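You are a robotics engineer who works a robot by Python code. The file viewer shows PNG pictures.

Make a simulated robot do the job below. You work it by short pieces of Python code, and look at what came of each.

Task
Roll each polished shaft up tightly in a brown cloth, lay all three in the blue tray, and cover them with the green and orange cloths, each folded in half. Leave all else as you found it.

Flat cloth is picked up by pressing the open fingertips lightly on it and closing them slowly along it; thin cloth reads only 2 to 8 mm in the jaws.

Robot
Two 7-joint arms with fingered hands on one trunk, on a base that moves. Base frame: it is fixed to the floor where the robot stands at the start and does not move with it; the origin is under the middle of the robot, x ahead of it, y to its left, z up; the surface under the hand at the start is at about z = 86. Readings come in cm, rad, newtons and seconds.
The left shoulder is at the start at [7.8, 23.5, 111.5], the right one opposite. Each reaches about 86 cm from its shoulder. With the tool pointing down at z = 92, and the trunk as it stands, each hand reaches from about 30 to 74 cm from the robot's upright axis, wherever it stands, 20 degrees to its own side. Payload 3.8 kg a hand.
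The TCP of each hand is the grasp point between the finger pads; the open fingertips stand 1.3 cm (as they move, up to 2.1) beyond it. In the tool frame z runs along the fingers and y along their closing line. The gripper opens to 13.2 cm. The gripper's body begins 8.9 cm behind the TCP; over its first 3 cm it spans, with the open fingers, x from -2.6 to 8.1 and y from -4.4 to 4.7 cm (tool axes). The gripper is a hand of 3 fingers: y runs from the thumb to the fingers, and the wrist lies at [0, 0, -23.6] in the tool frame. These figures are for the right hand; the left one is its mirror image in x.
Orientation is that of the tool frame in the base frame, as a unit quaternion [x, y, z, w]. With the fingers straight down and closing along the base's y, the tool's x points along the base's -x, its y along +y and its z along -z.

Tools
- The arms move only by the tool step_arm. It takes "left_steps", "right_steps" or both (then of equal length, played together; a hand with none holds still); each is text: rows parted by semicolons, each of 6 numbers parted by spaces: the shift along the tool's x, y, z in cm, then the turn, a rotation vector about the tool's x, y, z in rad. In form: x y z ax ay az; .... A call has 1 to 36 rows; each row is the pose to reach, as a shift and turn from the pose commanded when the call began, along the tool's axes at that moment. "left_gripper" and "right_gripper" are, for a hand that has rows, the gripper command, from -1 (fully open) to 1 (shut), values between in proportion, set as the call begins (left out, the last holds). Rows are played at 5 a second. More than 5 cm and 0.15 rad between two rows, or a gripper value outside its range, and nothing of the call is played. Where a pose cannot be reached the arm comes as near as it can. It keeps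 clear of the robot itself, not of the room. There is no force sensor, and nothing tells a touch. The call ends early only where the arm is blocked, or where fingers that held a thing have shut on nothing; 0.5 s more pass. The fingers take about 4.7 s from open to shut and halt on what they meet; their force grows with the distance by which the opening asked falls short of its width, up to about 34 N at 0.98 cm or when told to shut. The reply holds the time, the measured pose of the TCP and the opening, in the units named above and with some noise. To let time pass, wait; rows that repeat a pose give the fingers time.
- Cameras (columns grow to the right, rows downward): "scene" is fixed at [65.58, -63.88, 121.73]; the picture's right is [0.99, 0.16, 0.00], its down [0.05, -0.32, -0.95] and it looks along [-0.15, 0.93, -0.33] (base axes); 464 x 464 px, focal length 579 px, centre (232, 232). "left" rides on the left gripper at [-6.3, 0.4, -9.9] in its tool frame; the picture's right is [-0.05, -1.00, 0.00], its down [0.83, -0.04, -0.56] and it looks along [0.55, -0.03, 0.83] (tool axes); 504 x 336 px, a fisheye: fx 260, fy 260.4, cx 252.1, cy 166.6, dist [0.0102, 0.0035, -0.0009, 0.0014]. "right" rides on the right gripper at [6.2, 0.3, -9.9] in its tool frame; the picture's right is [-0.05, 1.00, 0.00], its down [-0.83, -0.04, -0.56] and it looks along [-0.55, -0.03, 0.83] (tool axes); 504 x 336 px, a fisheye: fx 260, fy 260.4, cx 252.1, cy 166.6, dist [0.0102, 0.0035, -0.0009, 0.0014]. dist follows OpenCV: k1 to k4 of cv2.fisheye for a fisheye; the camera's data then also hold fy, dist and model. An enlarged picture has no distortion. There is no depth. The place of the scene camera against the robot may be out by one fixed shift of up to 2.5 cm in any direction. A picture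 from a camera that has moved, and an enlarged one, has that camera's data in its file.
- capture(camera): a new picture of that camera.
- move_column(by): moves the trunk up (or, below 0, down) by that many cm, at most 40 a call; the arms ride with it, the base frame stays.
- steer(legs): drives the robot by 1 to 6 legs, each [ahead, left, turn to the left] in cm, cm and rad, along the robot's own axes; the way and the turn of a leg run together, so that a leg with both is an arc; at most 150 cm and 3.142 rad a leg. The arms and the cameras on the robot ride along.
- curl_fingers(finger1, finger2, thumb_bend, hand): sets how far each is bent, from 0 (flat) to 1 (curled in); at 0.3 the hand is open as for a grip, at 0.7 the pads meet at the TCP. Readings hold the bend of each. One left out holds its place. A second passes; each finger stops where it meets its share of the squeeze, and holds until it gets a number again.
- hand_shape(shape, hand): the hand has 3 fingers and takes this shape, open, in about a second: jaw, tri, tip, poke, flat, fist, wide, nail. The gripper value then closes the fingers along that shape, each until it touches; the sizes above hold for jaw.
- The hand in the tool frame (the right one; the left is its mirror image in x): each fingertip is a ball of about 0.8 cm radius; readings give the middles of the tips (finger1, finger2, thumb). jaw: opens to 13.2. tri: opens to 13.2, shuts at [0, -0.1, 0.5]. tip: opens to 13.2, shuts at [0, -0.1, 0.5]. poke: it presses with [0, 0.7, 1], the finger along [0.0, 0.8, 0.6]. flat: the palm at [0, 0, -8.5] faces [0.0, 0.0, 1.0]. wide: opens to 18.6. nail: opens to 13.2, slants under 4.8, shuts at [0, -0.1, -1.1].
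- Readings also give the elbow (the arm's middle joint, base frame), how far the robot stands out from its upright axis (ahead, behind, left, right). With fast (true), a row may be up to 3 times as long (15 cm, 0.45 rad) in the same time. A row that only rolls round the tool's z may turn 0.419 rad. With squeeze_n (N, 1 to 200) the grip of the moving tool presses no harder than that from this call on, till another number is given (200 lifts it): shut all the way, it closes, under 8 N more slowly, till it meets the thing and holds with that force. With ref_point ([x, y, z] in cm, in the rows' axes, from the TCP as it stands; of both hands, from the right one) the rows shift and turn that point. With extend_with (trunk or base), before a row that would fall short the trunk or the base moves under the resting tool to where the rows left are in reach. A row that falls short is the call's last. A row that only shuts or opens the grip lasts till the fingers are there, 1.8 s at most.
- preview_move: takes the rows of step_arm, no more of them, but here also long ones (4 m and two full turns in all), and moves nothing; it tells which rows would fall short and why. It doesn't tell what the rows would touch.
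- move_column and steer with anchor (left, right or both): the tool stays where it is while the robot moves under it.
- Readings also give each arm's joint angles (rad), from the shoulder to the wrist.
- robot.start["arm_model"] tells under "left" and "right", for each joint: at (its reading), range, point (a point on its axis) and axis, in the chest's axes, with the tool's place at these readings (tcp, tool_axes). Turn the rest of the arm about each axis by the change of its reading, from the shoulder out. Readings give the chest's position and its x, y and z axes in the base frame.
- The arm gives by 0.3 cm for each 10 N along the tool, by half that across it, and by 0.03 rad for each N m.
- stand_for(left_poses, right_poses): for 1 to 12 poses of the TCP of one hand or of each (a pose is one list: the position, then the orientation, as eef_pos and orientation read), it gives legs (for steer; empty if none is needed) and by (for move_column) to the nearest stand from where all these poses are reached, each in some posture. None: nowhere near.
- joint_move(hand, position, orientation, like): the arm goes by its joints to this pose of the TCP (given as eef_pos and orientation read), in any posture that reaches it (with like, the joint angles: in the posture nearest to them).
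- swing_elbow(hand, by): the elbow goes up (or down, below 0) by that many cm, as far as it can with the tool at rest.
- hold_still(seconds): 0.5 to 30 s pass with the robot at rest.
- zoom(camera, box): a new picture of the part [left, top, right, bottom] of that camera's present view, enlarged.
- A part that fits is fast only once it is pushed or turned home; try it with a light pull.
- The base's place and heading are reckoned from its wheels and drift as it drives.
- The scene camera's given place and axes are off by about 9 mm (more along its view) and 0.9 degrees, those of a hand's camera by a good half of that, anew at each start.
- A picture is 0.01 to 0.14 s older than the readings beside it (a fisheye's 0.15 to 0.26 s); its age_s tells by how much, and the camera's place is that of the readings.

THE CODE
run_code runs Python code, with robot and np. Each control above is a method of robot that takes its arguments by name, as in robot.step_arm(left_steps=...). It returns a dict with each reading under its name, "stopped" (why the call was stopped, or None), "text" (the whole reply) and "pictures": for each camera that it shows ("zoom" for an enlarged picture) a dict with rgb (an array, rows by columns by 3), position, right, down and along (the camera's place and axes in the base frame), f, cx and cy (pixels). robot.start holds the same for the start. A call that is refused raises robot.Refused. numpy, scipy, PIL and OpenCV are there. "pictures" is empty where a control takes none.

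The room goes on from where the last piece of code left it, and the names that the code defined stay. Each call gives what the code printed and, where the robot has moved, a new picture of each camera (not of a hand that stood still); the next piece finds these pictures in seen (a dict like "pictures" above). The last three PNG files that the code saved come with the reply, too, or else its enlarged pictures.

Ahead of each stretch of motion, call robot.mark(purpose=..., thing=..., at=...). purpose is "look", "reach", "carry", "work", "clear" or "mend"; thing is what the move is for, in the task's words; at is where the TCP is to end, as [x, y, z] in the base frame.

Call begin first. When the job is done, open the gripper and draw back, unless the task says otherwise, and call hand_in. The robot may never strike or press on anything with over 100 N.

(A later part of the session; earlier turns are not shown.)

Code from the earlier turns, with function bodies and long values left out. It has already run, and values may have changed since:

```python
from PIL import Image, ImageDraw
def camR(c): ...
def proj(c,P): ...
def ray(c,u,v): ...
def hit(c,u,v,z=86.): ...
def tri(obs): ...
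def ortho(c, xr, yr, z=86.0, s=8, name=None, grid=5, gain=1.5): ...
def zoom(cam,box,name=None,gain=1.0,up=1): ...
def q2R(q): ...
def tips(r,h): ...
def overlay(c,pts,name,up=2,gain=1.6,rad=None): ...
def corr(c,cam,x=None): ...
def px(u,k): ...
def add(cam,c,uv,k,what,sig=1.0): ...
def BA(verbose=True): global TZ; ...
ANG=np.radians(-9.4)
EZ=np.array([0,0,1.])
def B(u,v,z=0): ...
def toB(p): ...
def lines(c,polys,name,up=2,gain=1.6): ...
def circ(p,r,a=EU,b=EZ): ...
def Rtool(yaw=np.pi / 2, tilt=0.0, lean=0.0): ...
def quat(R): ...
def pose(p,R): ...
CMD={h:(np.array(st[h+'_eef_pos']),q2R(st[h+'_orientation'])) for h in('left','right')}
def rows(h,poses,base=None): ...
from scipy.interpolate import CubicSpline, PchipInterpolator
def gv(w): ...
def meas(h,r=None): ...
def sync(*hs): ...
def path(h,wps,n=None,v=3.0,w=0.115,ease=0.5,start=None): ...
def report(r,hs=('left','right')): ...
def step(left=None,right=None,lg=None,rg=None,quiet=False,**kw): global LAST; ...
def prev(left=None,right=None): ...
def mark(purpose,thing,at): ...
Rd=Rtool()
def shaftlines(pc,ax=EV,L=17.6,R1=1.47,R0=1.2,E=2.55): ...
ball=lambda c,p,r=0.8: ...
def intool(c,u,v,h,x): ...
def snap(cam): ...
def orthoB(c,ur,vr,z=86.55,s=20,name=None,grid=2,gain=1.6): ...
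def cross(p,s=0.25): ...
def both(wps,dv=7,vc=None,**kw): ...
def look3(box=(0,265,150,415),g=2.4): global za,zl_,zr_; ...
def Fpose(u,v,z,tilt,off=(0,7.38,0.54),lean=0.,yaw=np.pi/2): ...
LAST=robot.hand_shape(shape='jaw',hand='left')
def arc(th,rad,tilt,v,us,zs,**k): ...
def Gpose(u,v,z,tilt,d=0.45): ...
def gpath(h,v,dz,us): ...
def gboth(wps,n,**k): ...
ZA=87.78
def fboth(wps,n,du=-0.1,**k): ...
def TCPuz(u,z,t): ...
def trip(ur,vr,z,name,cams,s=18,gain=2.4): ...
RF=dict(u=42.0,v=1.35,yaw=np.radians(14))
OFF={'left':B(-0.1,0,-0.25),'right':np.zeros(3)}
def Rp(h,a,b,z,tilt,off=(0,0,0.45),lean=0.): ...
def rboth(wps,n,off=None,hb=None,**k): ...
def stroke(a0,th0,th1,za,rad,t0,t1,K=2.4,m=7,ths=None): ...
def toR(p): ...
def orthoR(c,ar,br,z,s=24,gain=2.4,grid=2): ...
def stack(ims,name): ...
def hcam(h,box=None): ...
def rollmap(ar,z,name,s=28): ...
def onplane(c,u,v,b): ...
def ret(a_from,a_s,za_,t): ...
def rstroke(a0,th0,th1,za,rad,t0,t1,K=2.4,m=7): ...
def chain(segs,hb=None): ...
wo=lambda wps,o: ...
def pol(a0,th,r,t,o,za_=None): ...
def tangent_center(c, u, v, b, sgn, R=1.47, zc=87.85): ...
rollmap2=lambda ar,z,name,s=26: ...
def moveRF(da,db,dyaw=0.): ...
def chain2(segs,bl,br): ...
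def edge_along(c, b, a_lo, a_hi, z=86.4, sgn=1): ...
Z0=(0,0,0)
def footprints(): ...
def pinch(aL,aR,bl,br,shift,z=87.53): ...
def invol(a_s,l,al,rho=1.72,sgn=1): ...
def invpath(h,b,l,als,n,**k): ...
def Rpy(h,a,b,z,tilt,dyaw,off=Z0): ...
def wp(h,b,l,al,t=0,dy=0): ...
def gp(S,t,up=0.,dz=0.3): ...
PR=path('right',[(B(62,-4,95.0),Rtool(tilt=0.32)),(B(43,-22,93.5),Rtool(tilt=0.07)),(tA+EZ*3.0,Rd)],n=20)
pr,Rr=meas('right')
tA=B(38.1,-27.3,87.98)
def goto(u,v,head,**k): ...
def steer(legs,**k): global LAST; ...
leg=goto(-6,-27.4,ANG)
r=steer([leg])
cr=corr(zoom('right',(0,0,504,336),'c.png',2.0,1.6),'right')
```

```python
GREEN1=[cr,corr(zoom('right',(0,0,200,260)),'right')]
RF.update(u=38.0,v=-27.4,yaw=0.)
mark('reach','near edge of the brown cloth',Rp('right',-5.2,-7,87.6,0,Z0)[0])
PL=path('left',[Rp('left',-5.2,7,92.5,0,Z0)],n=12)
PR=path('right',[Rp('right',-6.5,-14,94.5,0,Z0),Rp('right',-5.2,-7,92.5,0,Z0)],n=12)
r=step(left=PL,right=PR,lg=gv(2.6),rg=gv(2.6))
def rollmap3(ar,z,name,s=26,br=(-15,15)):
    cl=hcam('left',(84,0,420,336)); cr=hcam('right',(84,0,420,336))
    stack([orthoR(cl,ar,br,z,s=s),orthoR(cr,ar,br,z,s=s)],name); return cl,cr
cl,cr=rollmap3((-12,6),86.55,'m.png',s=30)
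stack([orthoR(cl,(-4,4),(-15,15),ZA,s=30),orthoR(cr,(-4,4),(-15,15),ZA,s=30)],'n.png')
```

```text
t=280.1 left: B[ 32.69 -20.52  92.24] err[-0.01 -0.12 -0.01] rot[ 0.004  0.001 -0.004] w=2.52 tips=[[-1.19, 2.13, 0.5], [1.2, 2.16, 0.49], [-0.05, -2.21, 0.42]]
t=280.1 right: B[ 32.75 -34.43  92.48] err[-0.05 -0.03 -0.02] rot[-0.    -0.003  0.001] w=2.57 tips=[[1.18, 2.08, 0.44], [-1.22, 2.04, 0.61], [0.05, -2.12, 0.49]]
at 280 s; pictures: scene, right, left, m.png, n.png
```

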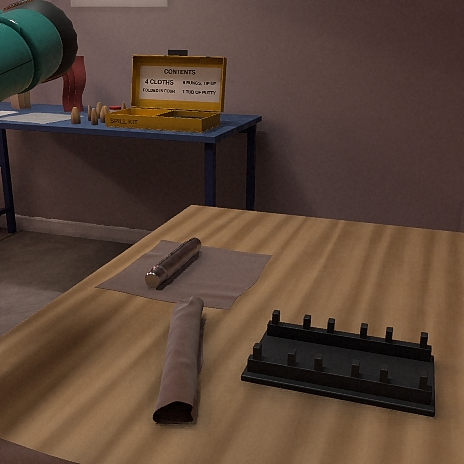

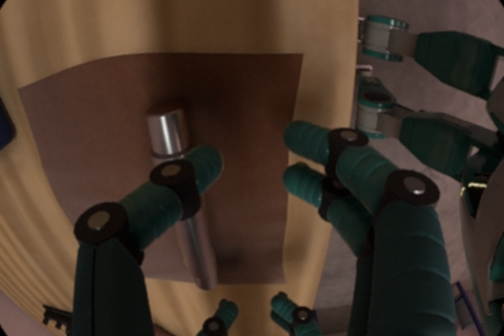

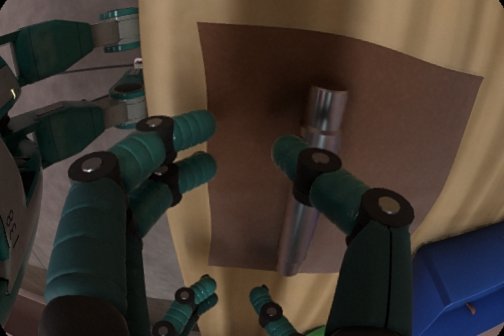

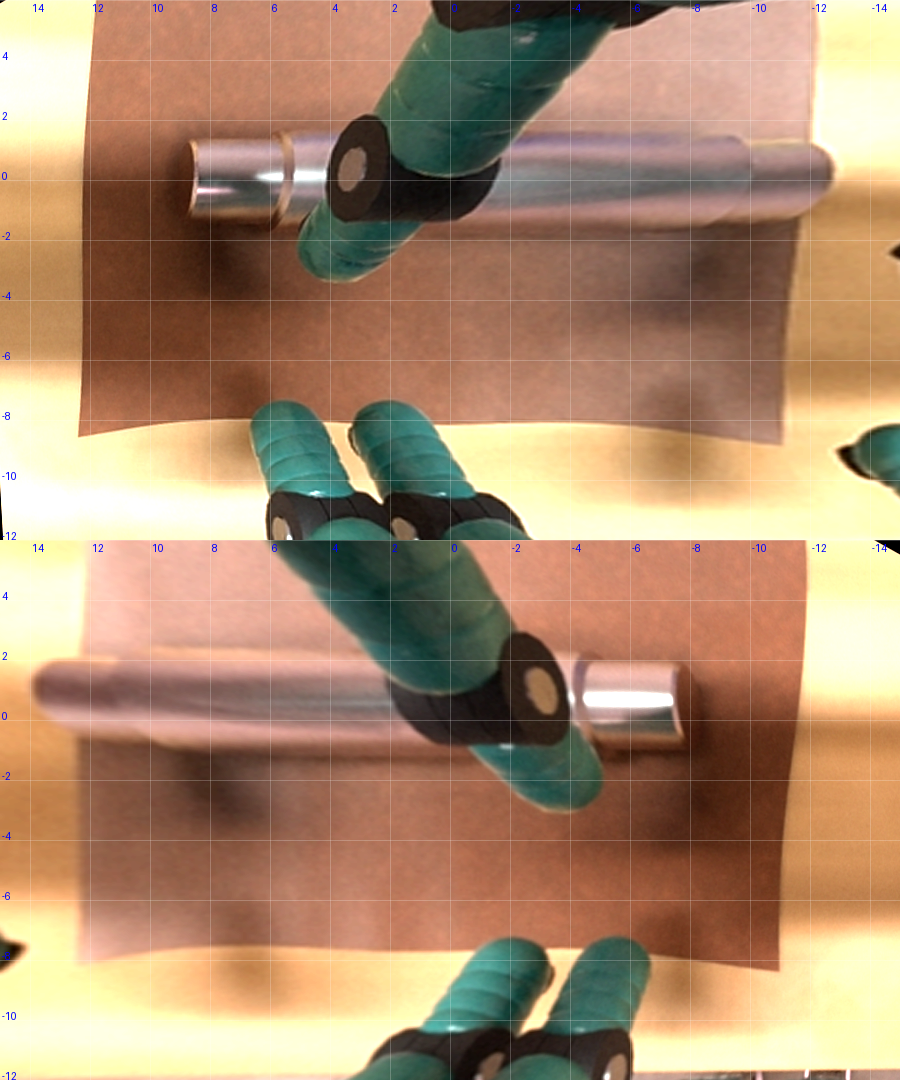

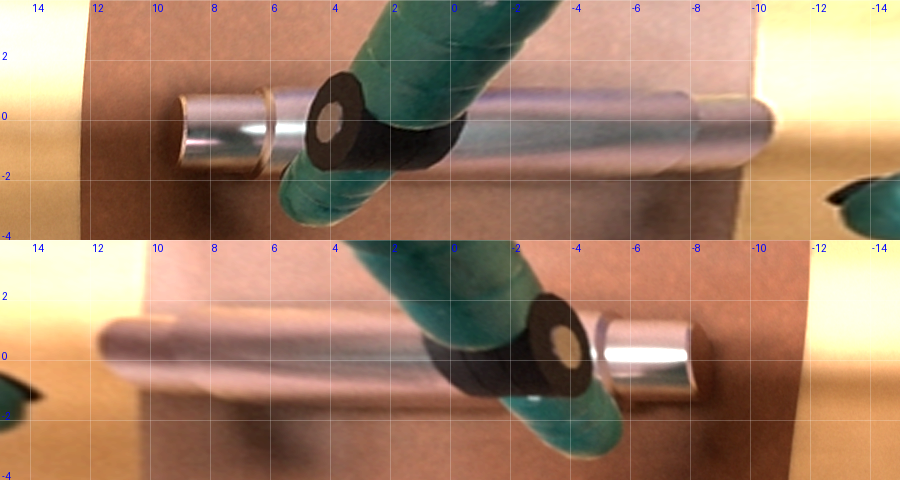

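```python
moveRF(-0.1,0.6)
aL,aR=-5.05,-5.2
r=step(left=path('left',[Rp('left',aL,7,89.2,0,Z0),Rp('left',aL,7,87.55,0,Z0)],n=7,ease=1),right=path('right',[Rp('right',aR,-7,89.2,0,Z0),Rp('right',aR,-7,87.55,0,Z0)],n=7,ease=1))
zl_=zoom('left',(130,40,370,280),'b.png',2.4,1.6); zr_=zoom('right',(130,40,370,280),'c.png',2.4,1.6)
```

```text
t=281.7 left: B[ 32.71 -19.92  87.39] err[-0.04 -0.12  0.09] rot[ 0.004  0.001 -0.004] w=2.54 tips=[[-1.19, 2.13, 0.5], [1.2, 2.16, 0.49], [-0.05, -2.21, 0.42]]
t=281.7 right: B[ 32.6  -33.84  87.84] err[-0.1  -0.04  0.29] rot[ 0.001 -0.004  0.003] w=2.6 tips=[[1.18, 2.08, 0.44], [-1.27, 2.18, 0.53], [0.05, -2.12, 0.49]]
at 282 s; pictures: scene, right, left, b.png, c.png
```

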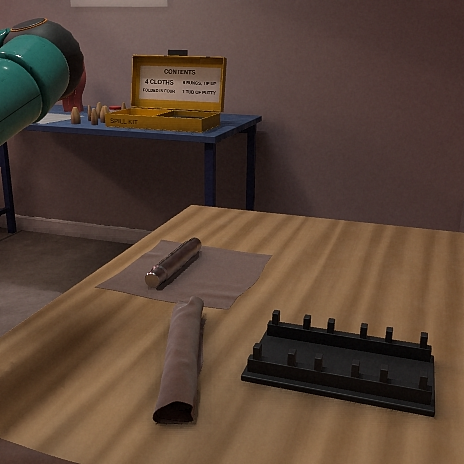

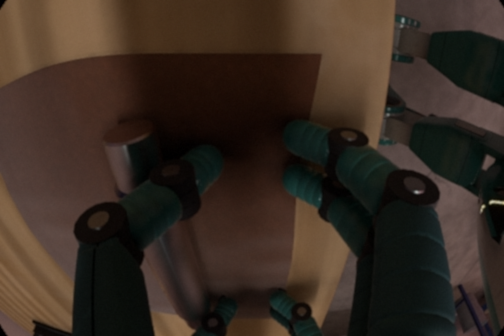

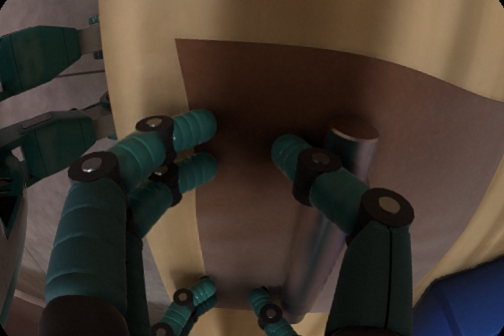

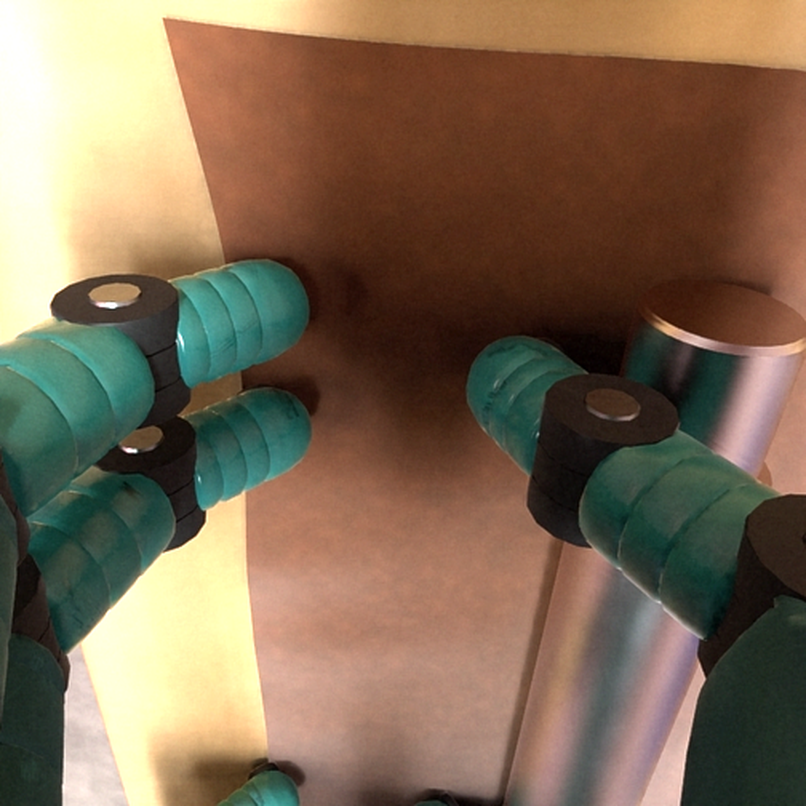

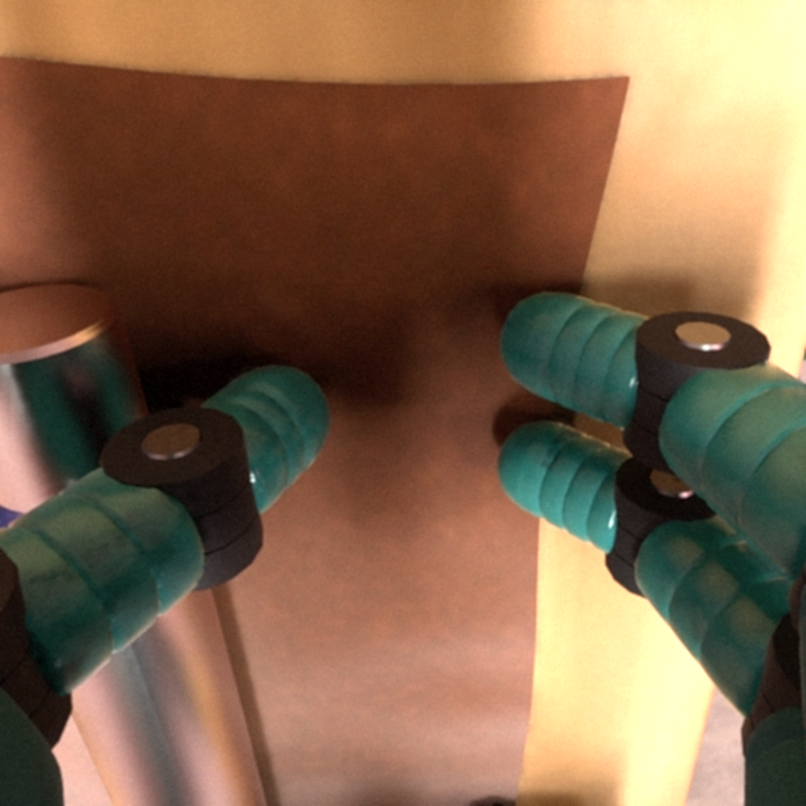

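```python
mark('work','roll the shaft up in the brown cloth',Rp('right',-3.9,-7,89.5,0,Z0)[0])
PL=path('left',[Rp('left',aL,7,87.33,0,Z0)],n=1)
PL+=path('left',[Rp('left',aL+0.9,7,87.33,0,Z0)],n=8,ease=0,start=PL[-1])
PR=[CMD['right']]+path('right',[Rp('right',aR+0.9,-7,87.55,0,Z0)],n=8,ease=0)
r=step(left=PL,right=PR,lg=1,rg=1,squeeze_n=7)
r=step(left=path('left',[Rp('left',aL+1.2,7,89.3,0,Z0)],n=4,ease=1),right=path('right',[Rp('right',aR+1.2,-7,89.3,0,Z0)],n=4,ease=1))
def look2(box=(110,0,390,280),g=2.4):
    global zl_,zr_
    zl_=zoom('left',box,'b.png',g,1.6); zr_=zoom('right',box,'c.png',g,1.6)
look2((110,40,390,320))
```

```text
t=284.0 left: B[ 33.6  -20.    87.37] err[-0.05 -0.2   0.29] rot[-0.    -0.003  0.003] w=0.0 tips=[[-1.21, 0.18, 0.48], [1.18, 0.25, 0.49], [-0.03, -1.02, 0.39]]
t=284.0 right: B[ 33.48 -33.74  87.77] err[-0.12  0.06  0.22] rot[ 0.002 -0.009  0.004] w=0.0 tips=[[1.2, 0.17, 0.4], [-1.17, 0.2, 0.47], [0.03, -0.86, 0.38]]
t=285.2 left: B[ 33.9  -19.95  89.08] err[-0.05 -0.15  0.03] rot[ 0.001 -0.002  0.003] w=0.0 tips=[[-1.29, 0.12, 0.5], [1.18, 0.25, 0.49], [-0.03, -1.02, 0.39]]
t=285.2 right: B[ 33.88 -33.81  89.33] err[-0.02 -0.01  0.03] rot[ 0.001 -0.004  0.003] w=0.0 tips=[[1.2, 0.17, 0.4], [-1.19, 0.35, 0.52], [0.03, -0.86, 0.38]]
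at 285 s; pictures: scene, right, left, b.png, c.png
```

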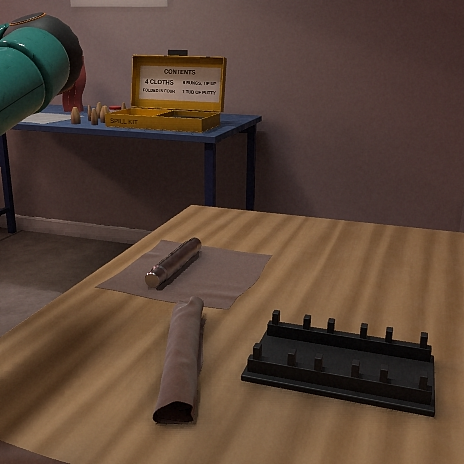

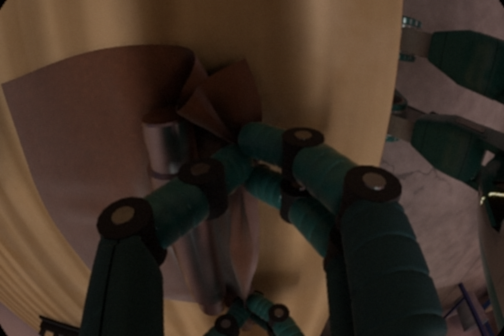

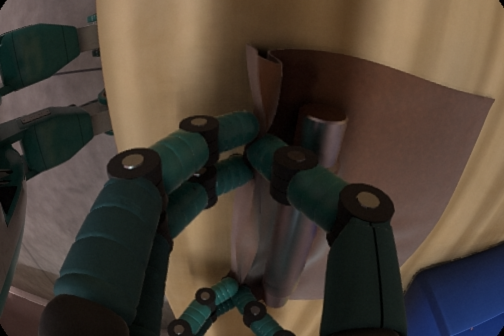

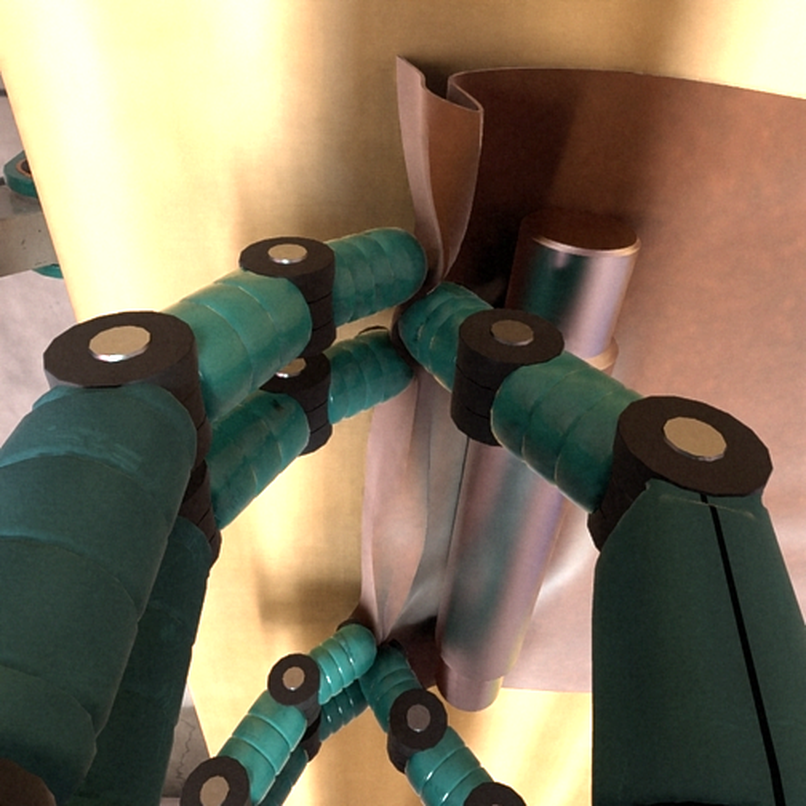

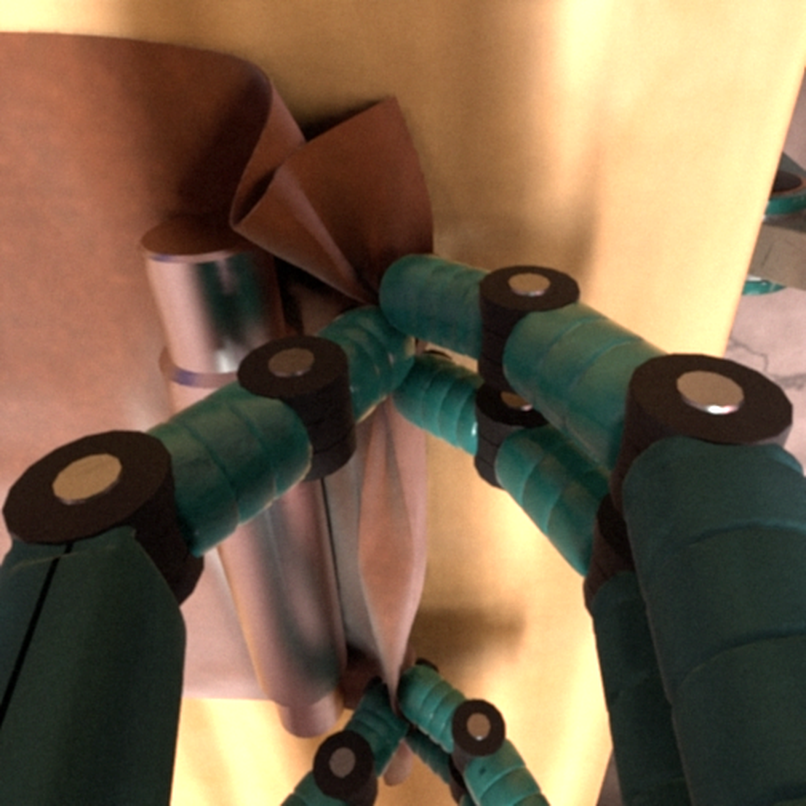

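```python
TH=(0,-0.92,0.39)
W=[(-2.3,ZA+1.7,0.05),(-1.3,ZA+2.25,0.12),(-0.2,ZA+2.45,0.2)]
P=chain2([(wo(W,TH),7,dict(ease=0.7))],7,-7)
mark('work','roll the shaft up in the brown cloth',P['right'][-1][0])
r=step(left=P['left'],right=P['right'])
look2((110,20,410,320))
```

```text
t=287.1 left: B[ 36.65 -19.92  90.17] err[ 0.03 -0.12 -0.01] rot[ 0.002 -0.002 -0.001] w=0.0 tips=[[-1.29, 0.12, 0.5], [1.18, 0.25, 0.49], [-0.03, -1.02, 0.39]]
t=287.1 right: B[ 36.72 -33.82  90.48] err[-0.   -0.02  0.05] rot[ 0.002 -0.002  0.004] w=0.0 tips=[[1.2, 0.17, 0.4], [-1.19, 0.35, 0.52], [0.03, -0.86, 0.38]]
at 287 s; pictures: scene, right, left, b.png, c.png
```

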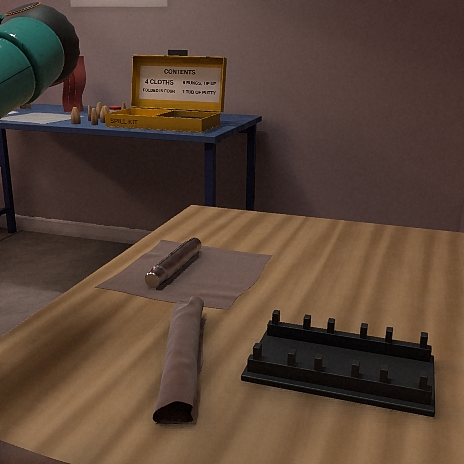

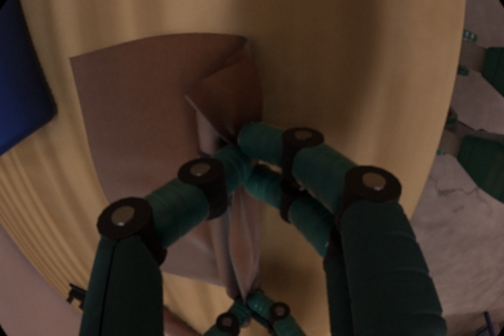

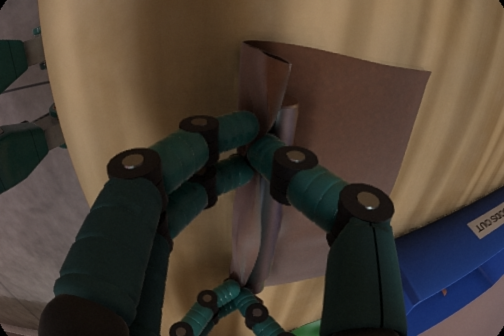

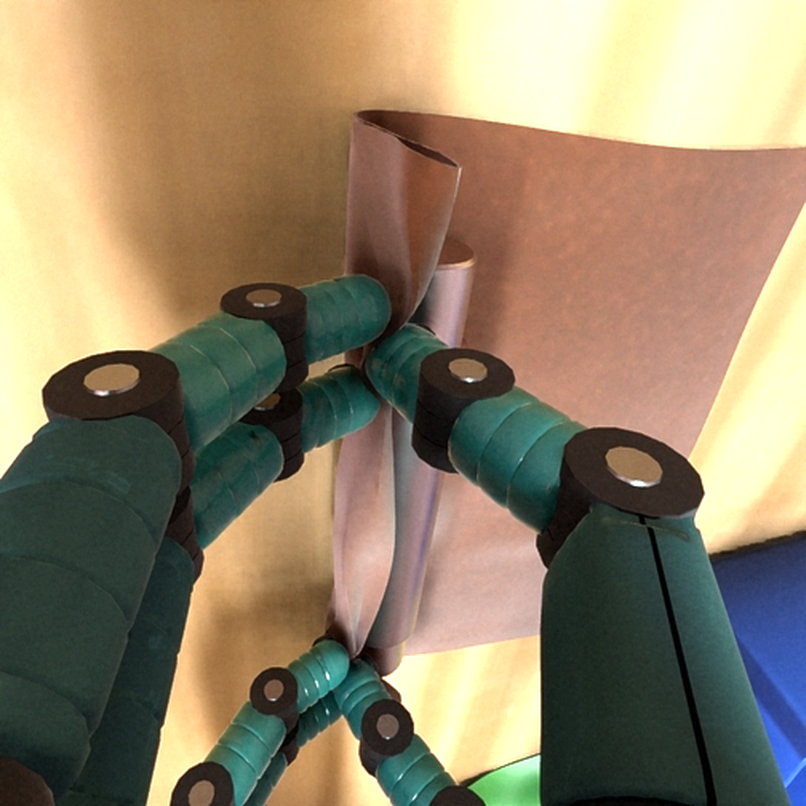

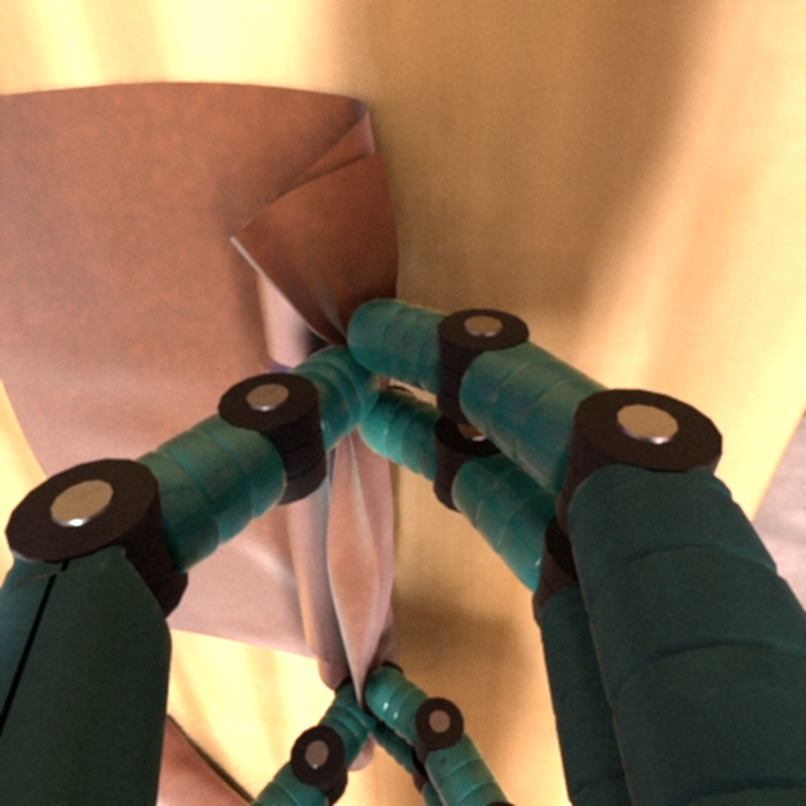

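```python
cl,cr=rollmap3((-6,8),ZA,'m.png',s=32)
for h in('left','right'): print(h,toR(tips(r,h)-OFF[h]).round(2))
```

```text
left [[-1.17  8.17 89.91]
 [-1.3   5.7  89.89]
 [-0.08  6.91 90.24]]
right [[-1.27 -8.22 90.05]
 [-1.43 -5.83 89.9 ]
 [-0.26 -7.04 90.28]]
at 287 s; pictures: m.png
```

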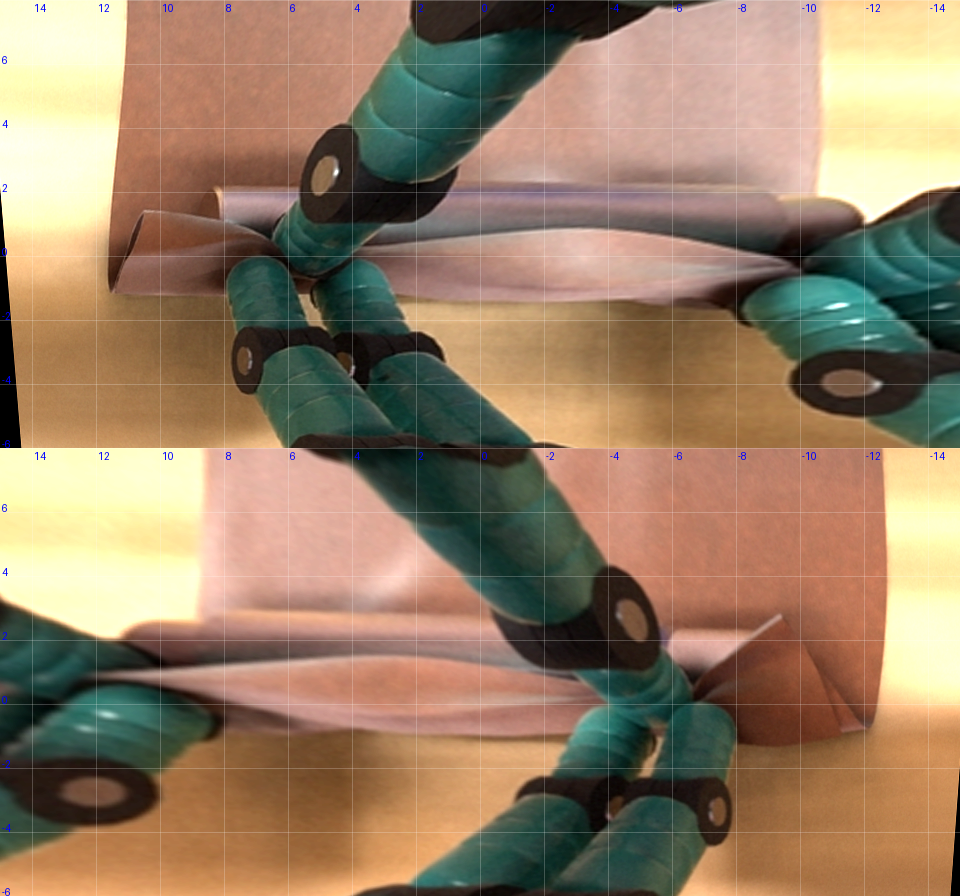

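```python
AS=0.9
# fingers' place in the tool frame while the hand opens at 2.8 cm/s
def openpath(h,b,pts,w0,w1,n,side=1,lag=1.0):
    ws=np.clip(w0+(np.arange(1,n+1)-lag)*0.56,w0,w1)
    f=PchipInterpolator(np.linspace(0,1,len(pts)),np.array(pts)); t=np.arange(1,n+1)/n
    return [Rp(h,q[0],b,q[1],q[2],(0,side*(w/2+0.8),0.5)) for q,w in zip(f(t),ws)]
pts=[(-1.3,ZA+2.15,0.2),(-0.6,ZA+2.5,0.25),(0.3,ZA+2.7,0.3),(1.0,ZA+2.8,0.3)]
PL=openpath('left',7,pts,-1.0,6,13); PR=openpath('right',-7,pts,-1.0,6,13)
r=step(left=PL,right=PR,lg=gv(6),rg=gv(6))
for h in('left','right'): print(h,toR(tips(r,h)-OFF[h]).round(2))
look2((100,0,400,300))
cl,cr=rollmap3((-6,8),ZA+1,'m.png',s=32)
```

```text
t=290.1 left: B[ 42.16 -19.84  91.94] err[ 0.01 -0.04  0.05] rot[-0.    -0.003  0.002] w=6.0 tips=[[-1.16, 3.83, 0.48], [1.26, 3.85, 0.51], [-0.08, -3.88, 0.42]]
t=290.1 right: B[ 42.17 -33.83  92.23] err[-0.08 -0.03  0.09] rot[-0.003 -0.003  0.002] w=5.96 tips=[[1.24, 3.79, 0.46], [-1.19, 3.87, 0.5], [-0.03, -3.81, 0.38]]
left [[ 0.84  8.11 90.59]
 [ 0.84  5.69 90.55]
 [ 8.18  7.05 92.95]]
right [[ 0.79 -8.28 90.66]
 [ 0.73 -5.85 90.59]
 [ 8.02 -6.99 93.01]]
at 290 s; pictures: scene, right, left, b.png, c.png, m.png
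```

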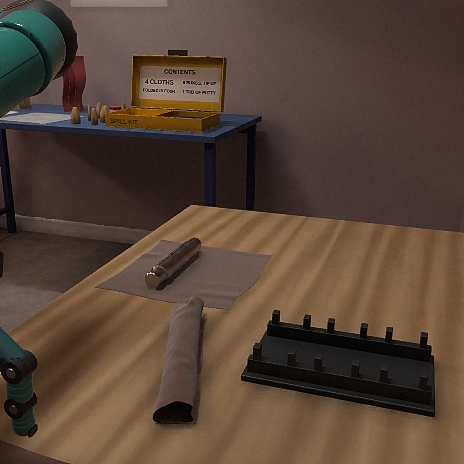

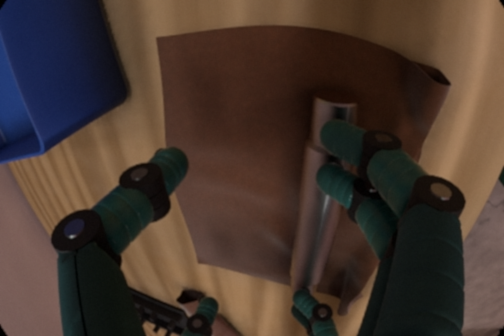

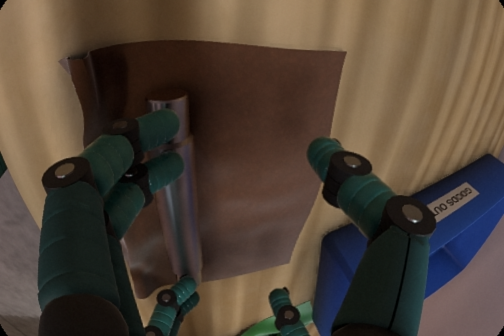

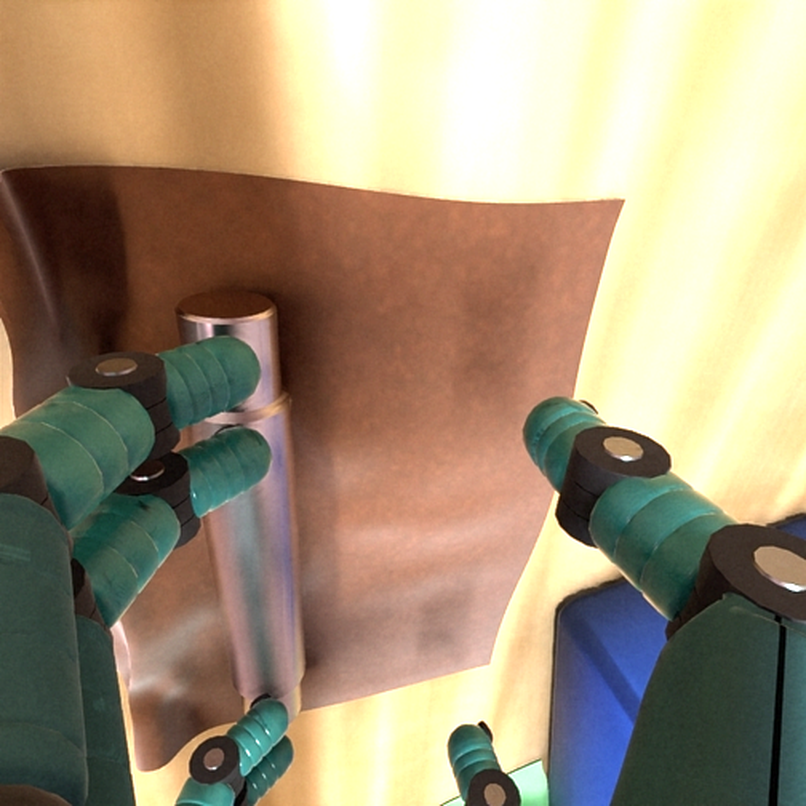

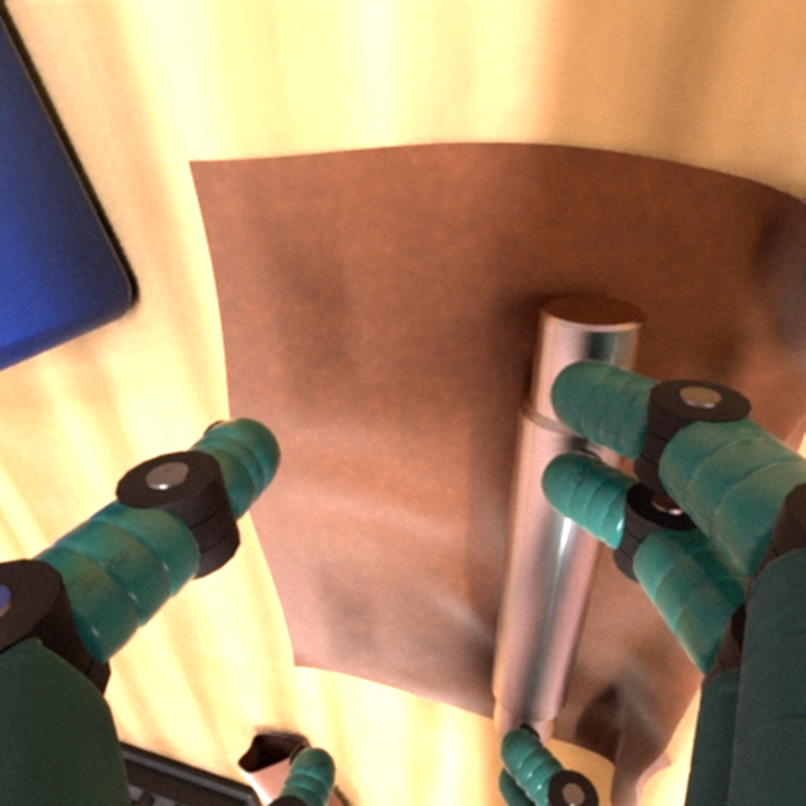

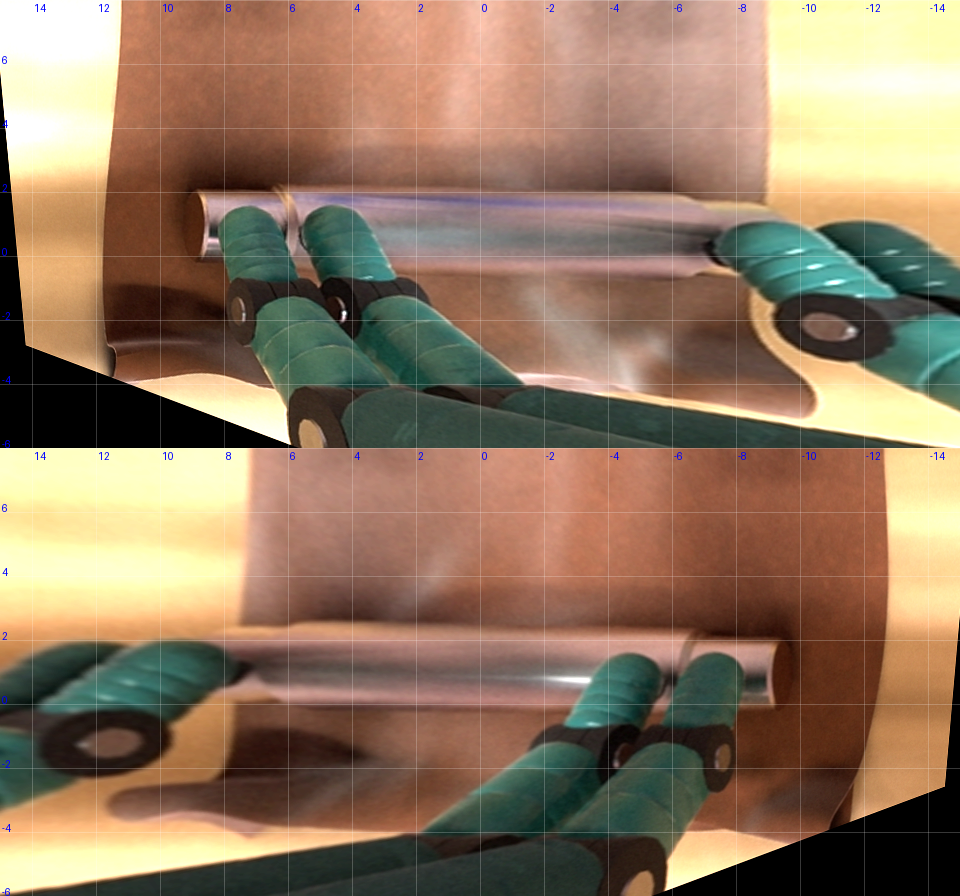

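```python
zl_=zoom('left',(20,10,220,210),'b.png',2.6,1.6); zr_=zoom('right',(300,20,500,220),'c.png',2.6,1.6)
a1=zoom('left',(60,180,220,340-4),None); a2=zoom('right',(280,180,436,336),None)
g=lambda c,k=2.8:Image.fromarray(np.clip(c['rgb'].astype(float)*k,0,255).astype(np.uint8))
W_=Image.new('RGB',(1010,510)); W_.paste(g(a1),(0,0)); W_.paste(g(a2),(505,0)); W_.save('m.png')
```

```text
at 290 s; pictures: b.png, c.png, m.png
```

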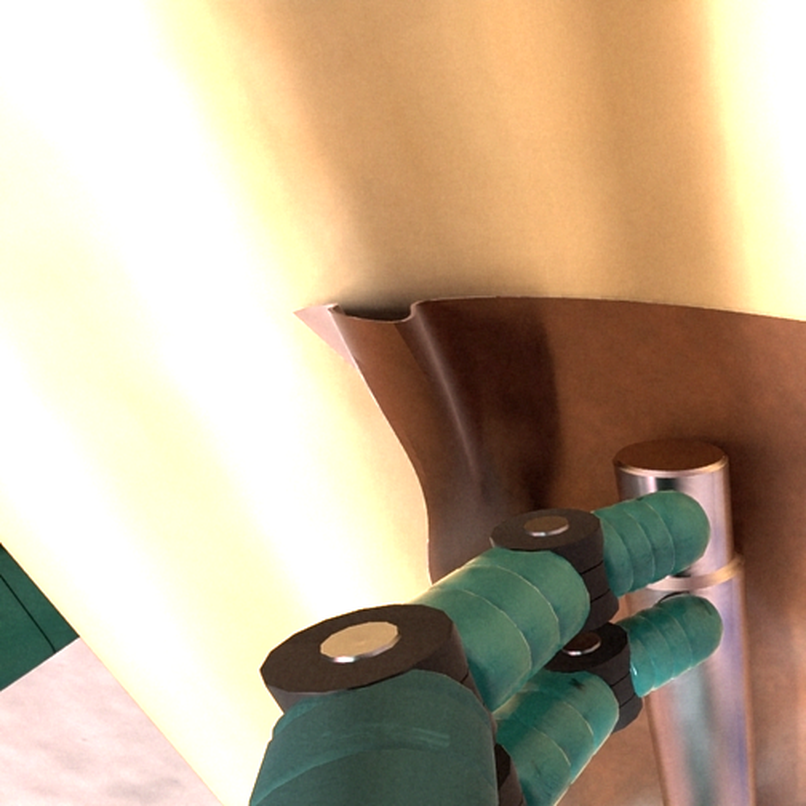

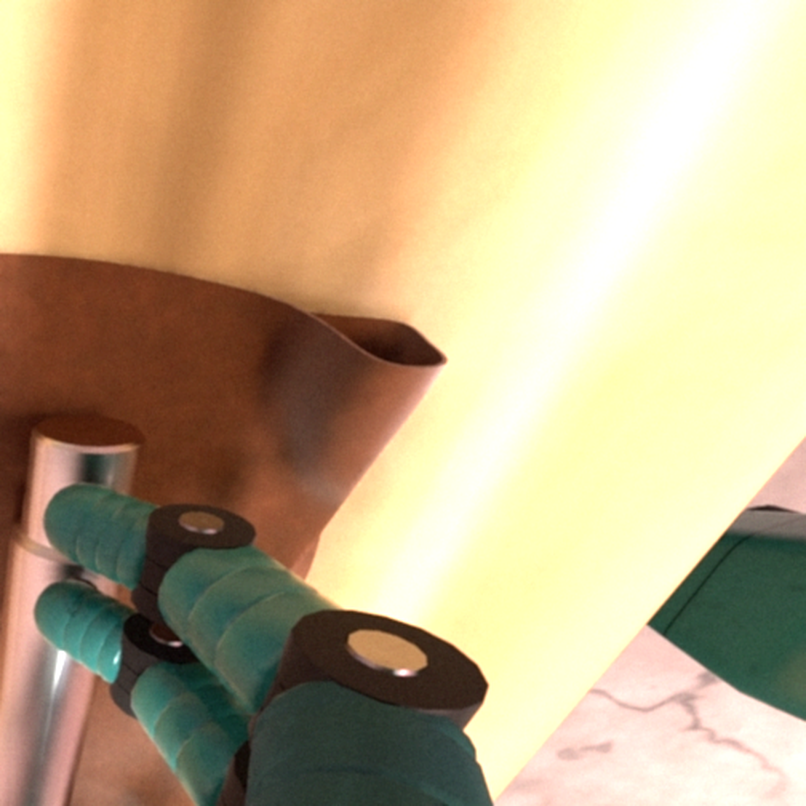

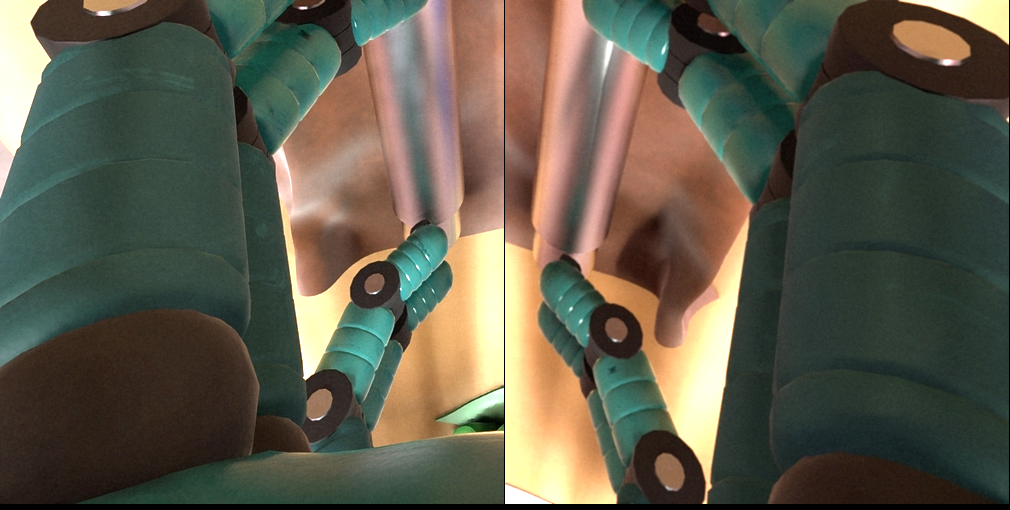

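```python
mark('mend','near edge of the brown cloth',Rp('right',-4.2,-7,87.6,0,Z0)[0])
P=chain2([([(1.5,93.0,0.18,Z0),(-4.0,92.0,0.0,Z0)],8,dict(ease=0.7))],7,-7)
r=step(left=P['left'],right=P['right'],lg=gv(3.2),rg=gv(3.2))
look2((110,20,410,320))
cl,cr=rollmap3((-11,5),86.9,'m.png',s=32)
```

```text
t=292.3 left: B[ 33.75 -19.93  91.79] err[-0.05 -0.13  0.04] rot[ 0.003 -0.    -0.   ] w=3.29 tips=[[-1.25, 2.38, 0.51], [1.12, 2.4, 0.58], [0.03, -2.59, 0.47]]
t=292.3 right: B[ 33.82 -33.91  91.99] err[-0.08 -0.11 -0.01] rot[ 0.004 -0.005  0.003] w=3.09 tips=[[1.25, 2.42, 0.65], [-1.23, 2.26, 0.48], [0.03, -2.5, 0.41]]
at 292 s; pictures: scene, right, left, b.png, c.png, m.png
```

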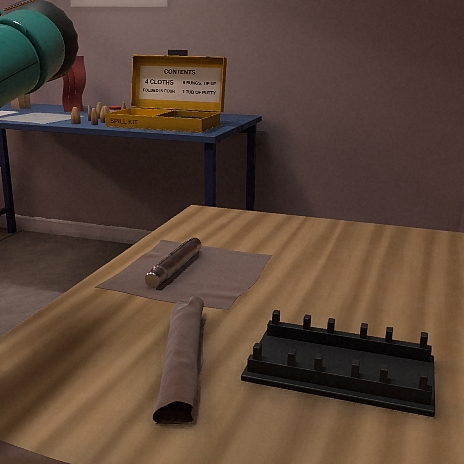

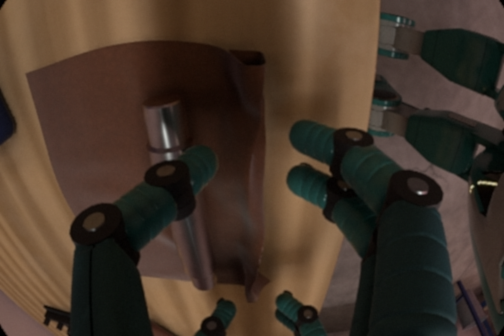

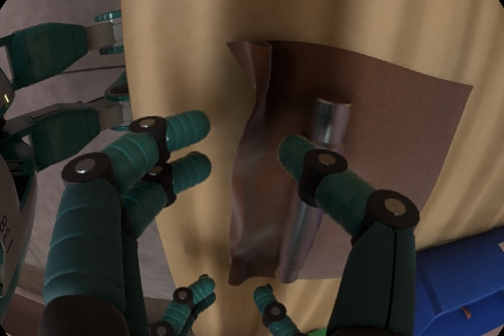

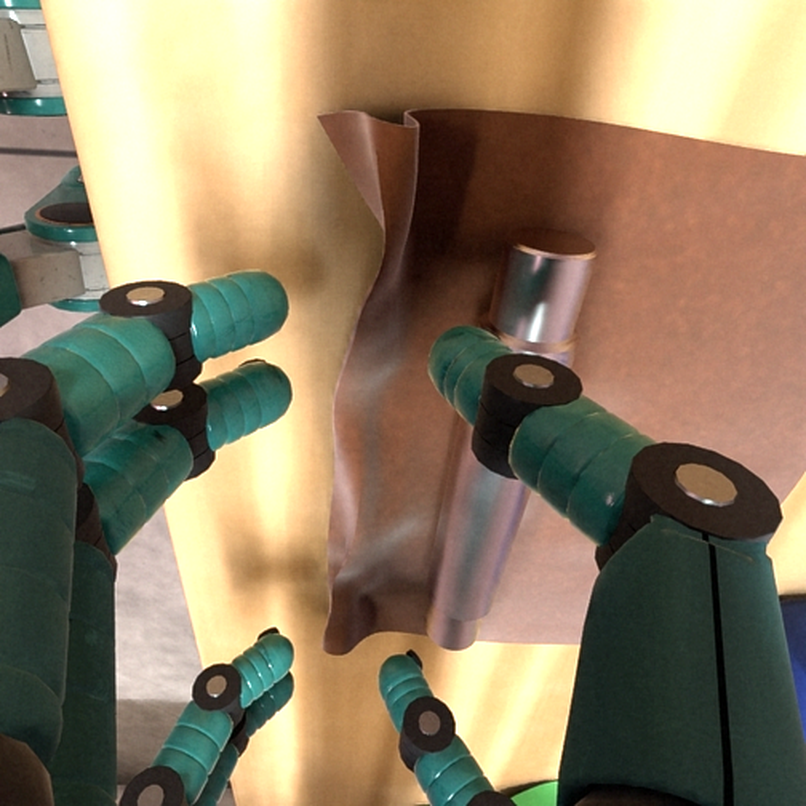

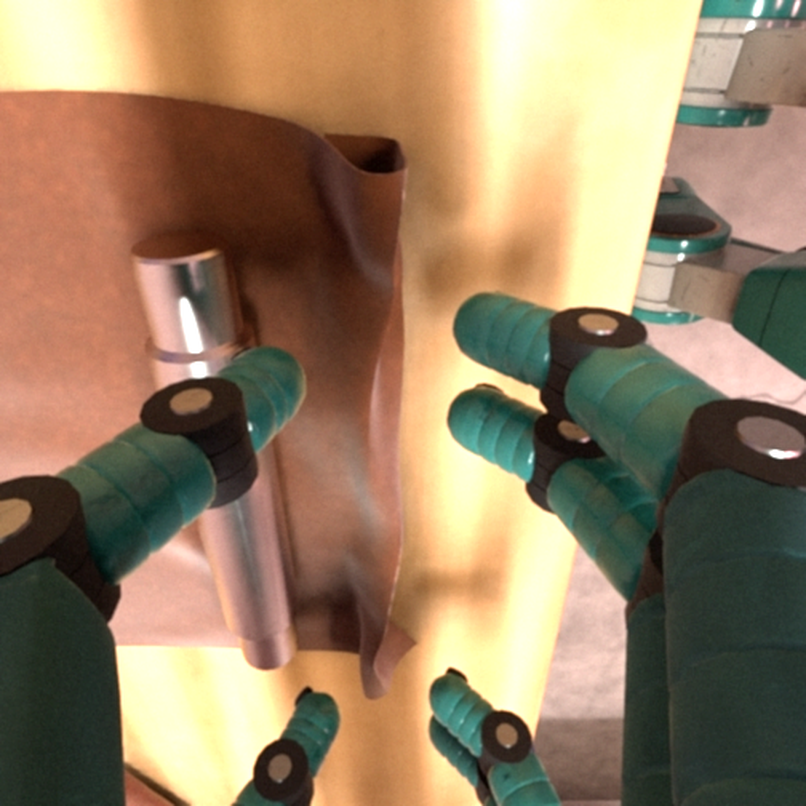

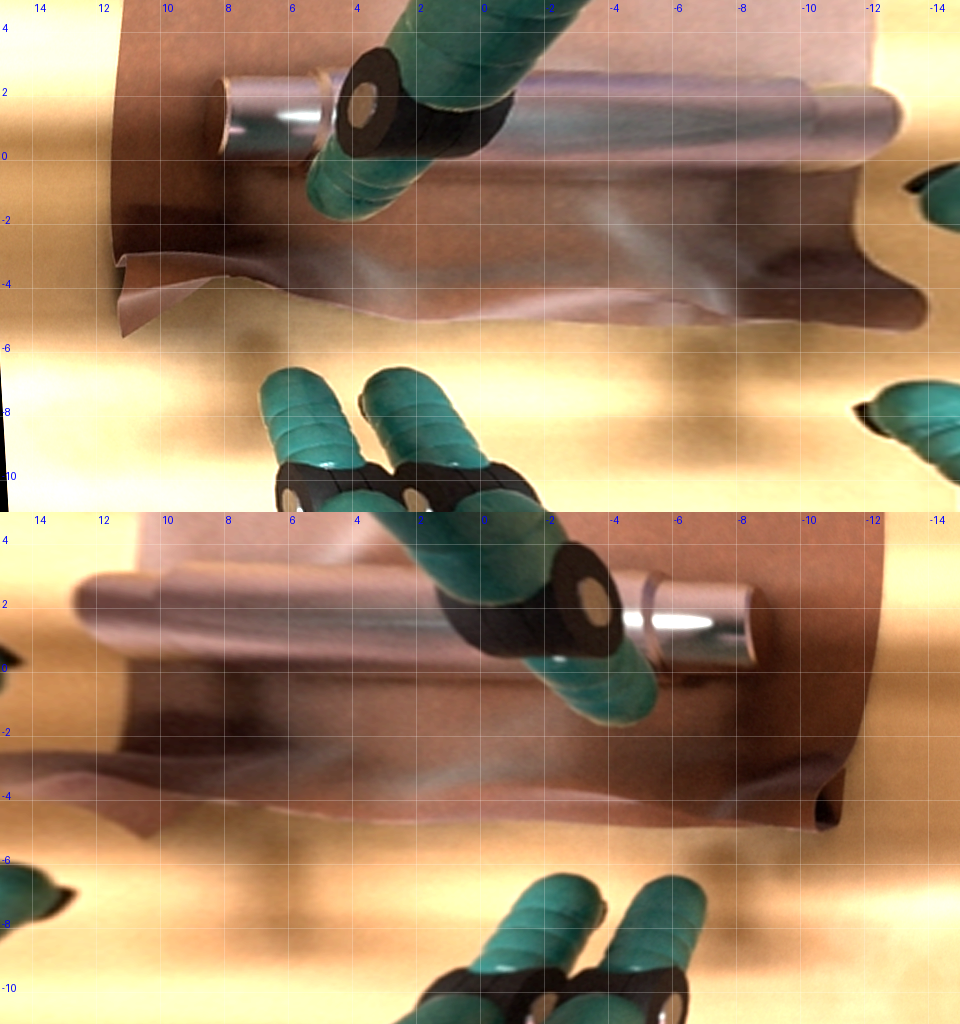

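```python
aL,aR,bl,br=-3.6,-4.1,7.6,-8.7
zL,zR=87.72,87.85
r=step(left=path('left',[Rp('left',aL,bl,89.2,0.06,Z0),Rp('left',aL,bl,zL,0.06,Z0)],n=6,ease=1),right=path('right',[Rp('right',aR,br,89.2,0.06,Z0),Rp('right',aR,br,zR,0.06,Z0)],n=6,ease=1))
look2((110,20,410,320))
```

```text
t=293.9 left: B[ 34.14 -19.3   87.45] err[-0.06 -0.1  -0.02] rot[0.002 0.    0.001] w=3.28 tips=[[-1.25, 2.38, 0.51], [1.12, 2.4, 0.58], [0.08, -2.39, 0.47]]
t=293.9 right: B[ 33.67 -35.55  87.93] err[-0.13 -0.05  0.08] rot[-0.001 -0.005  0.004] w=3.09 tips=[[1.11, 2.3, 0.58], [-1.23, 2.26, 0.48], [0.03, -2.5, 0.41]]
at 295 s; pictures: scene, right, left, b.png, c.png
```

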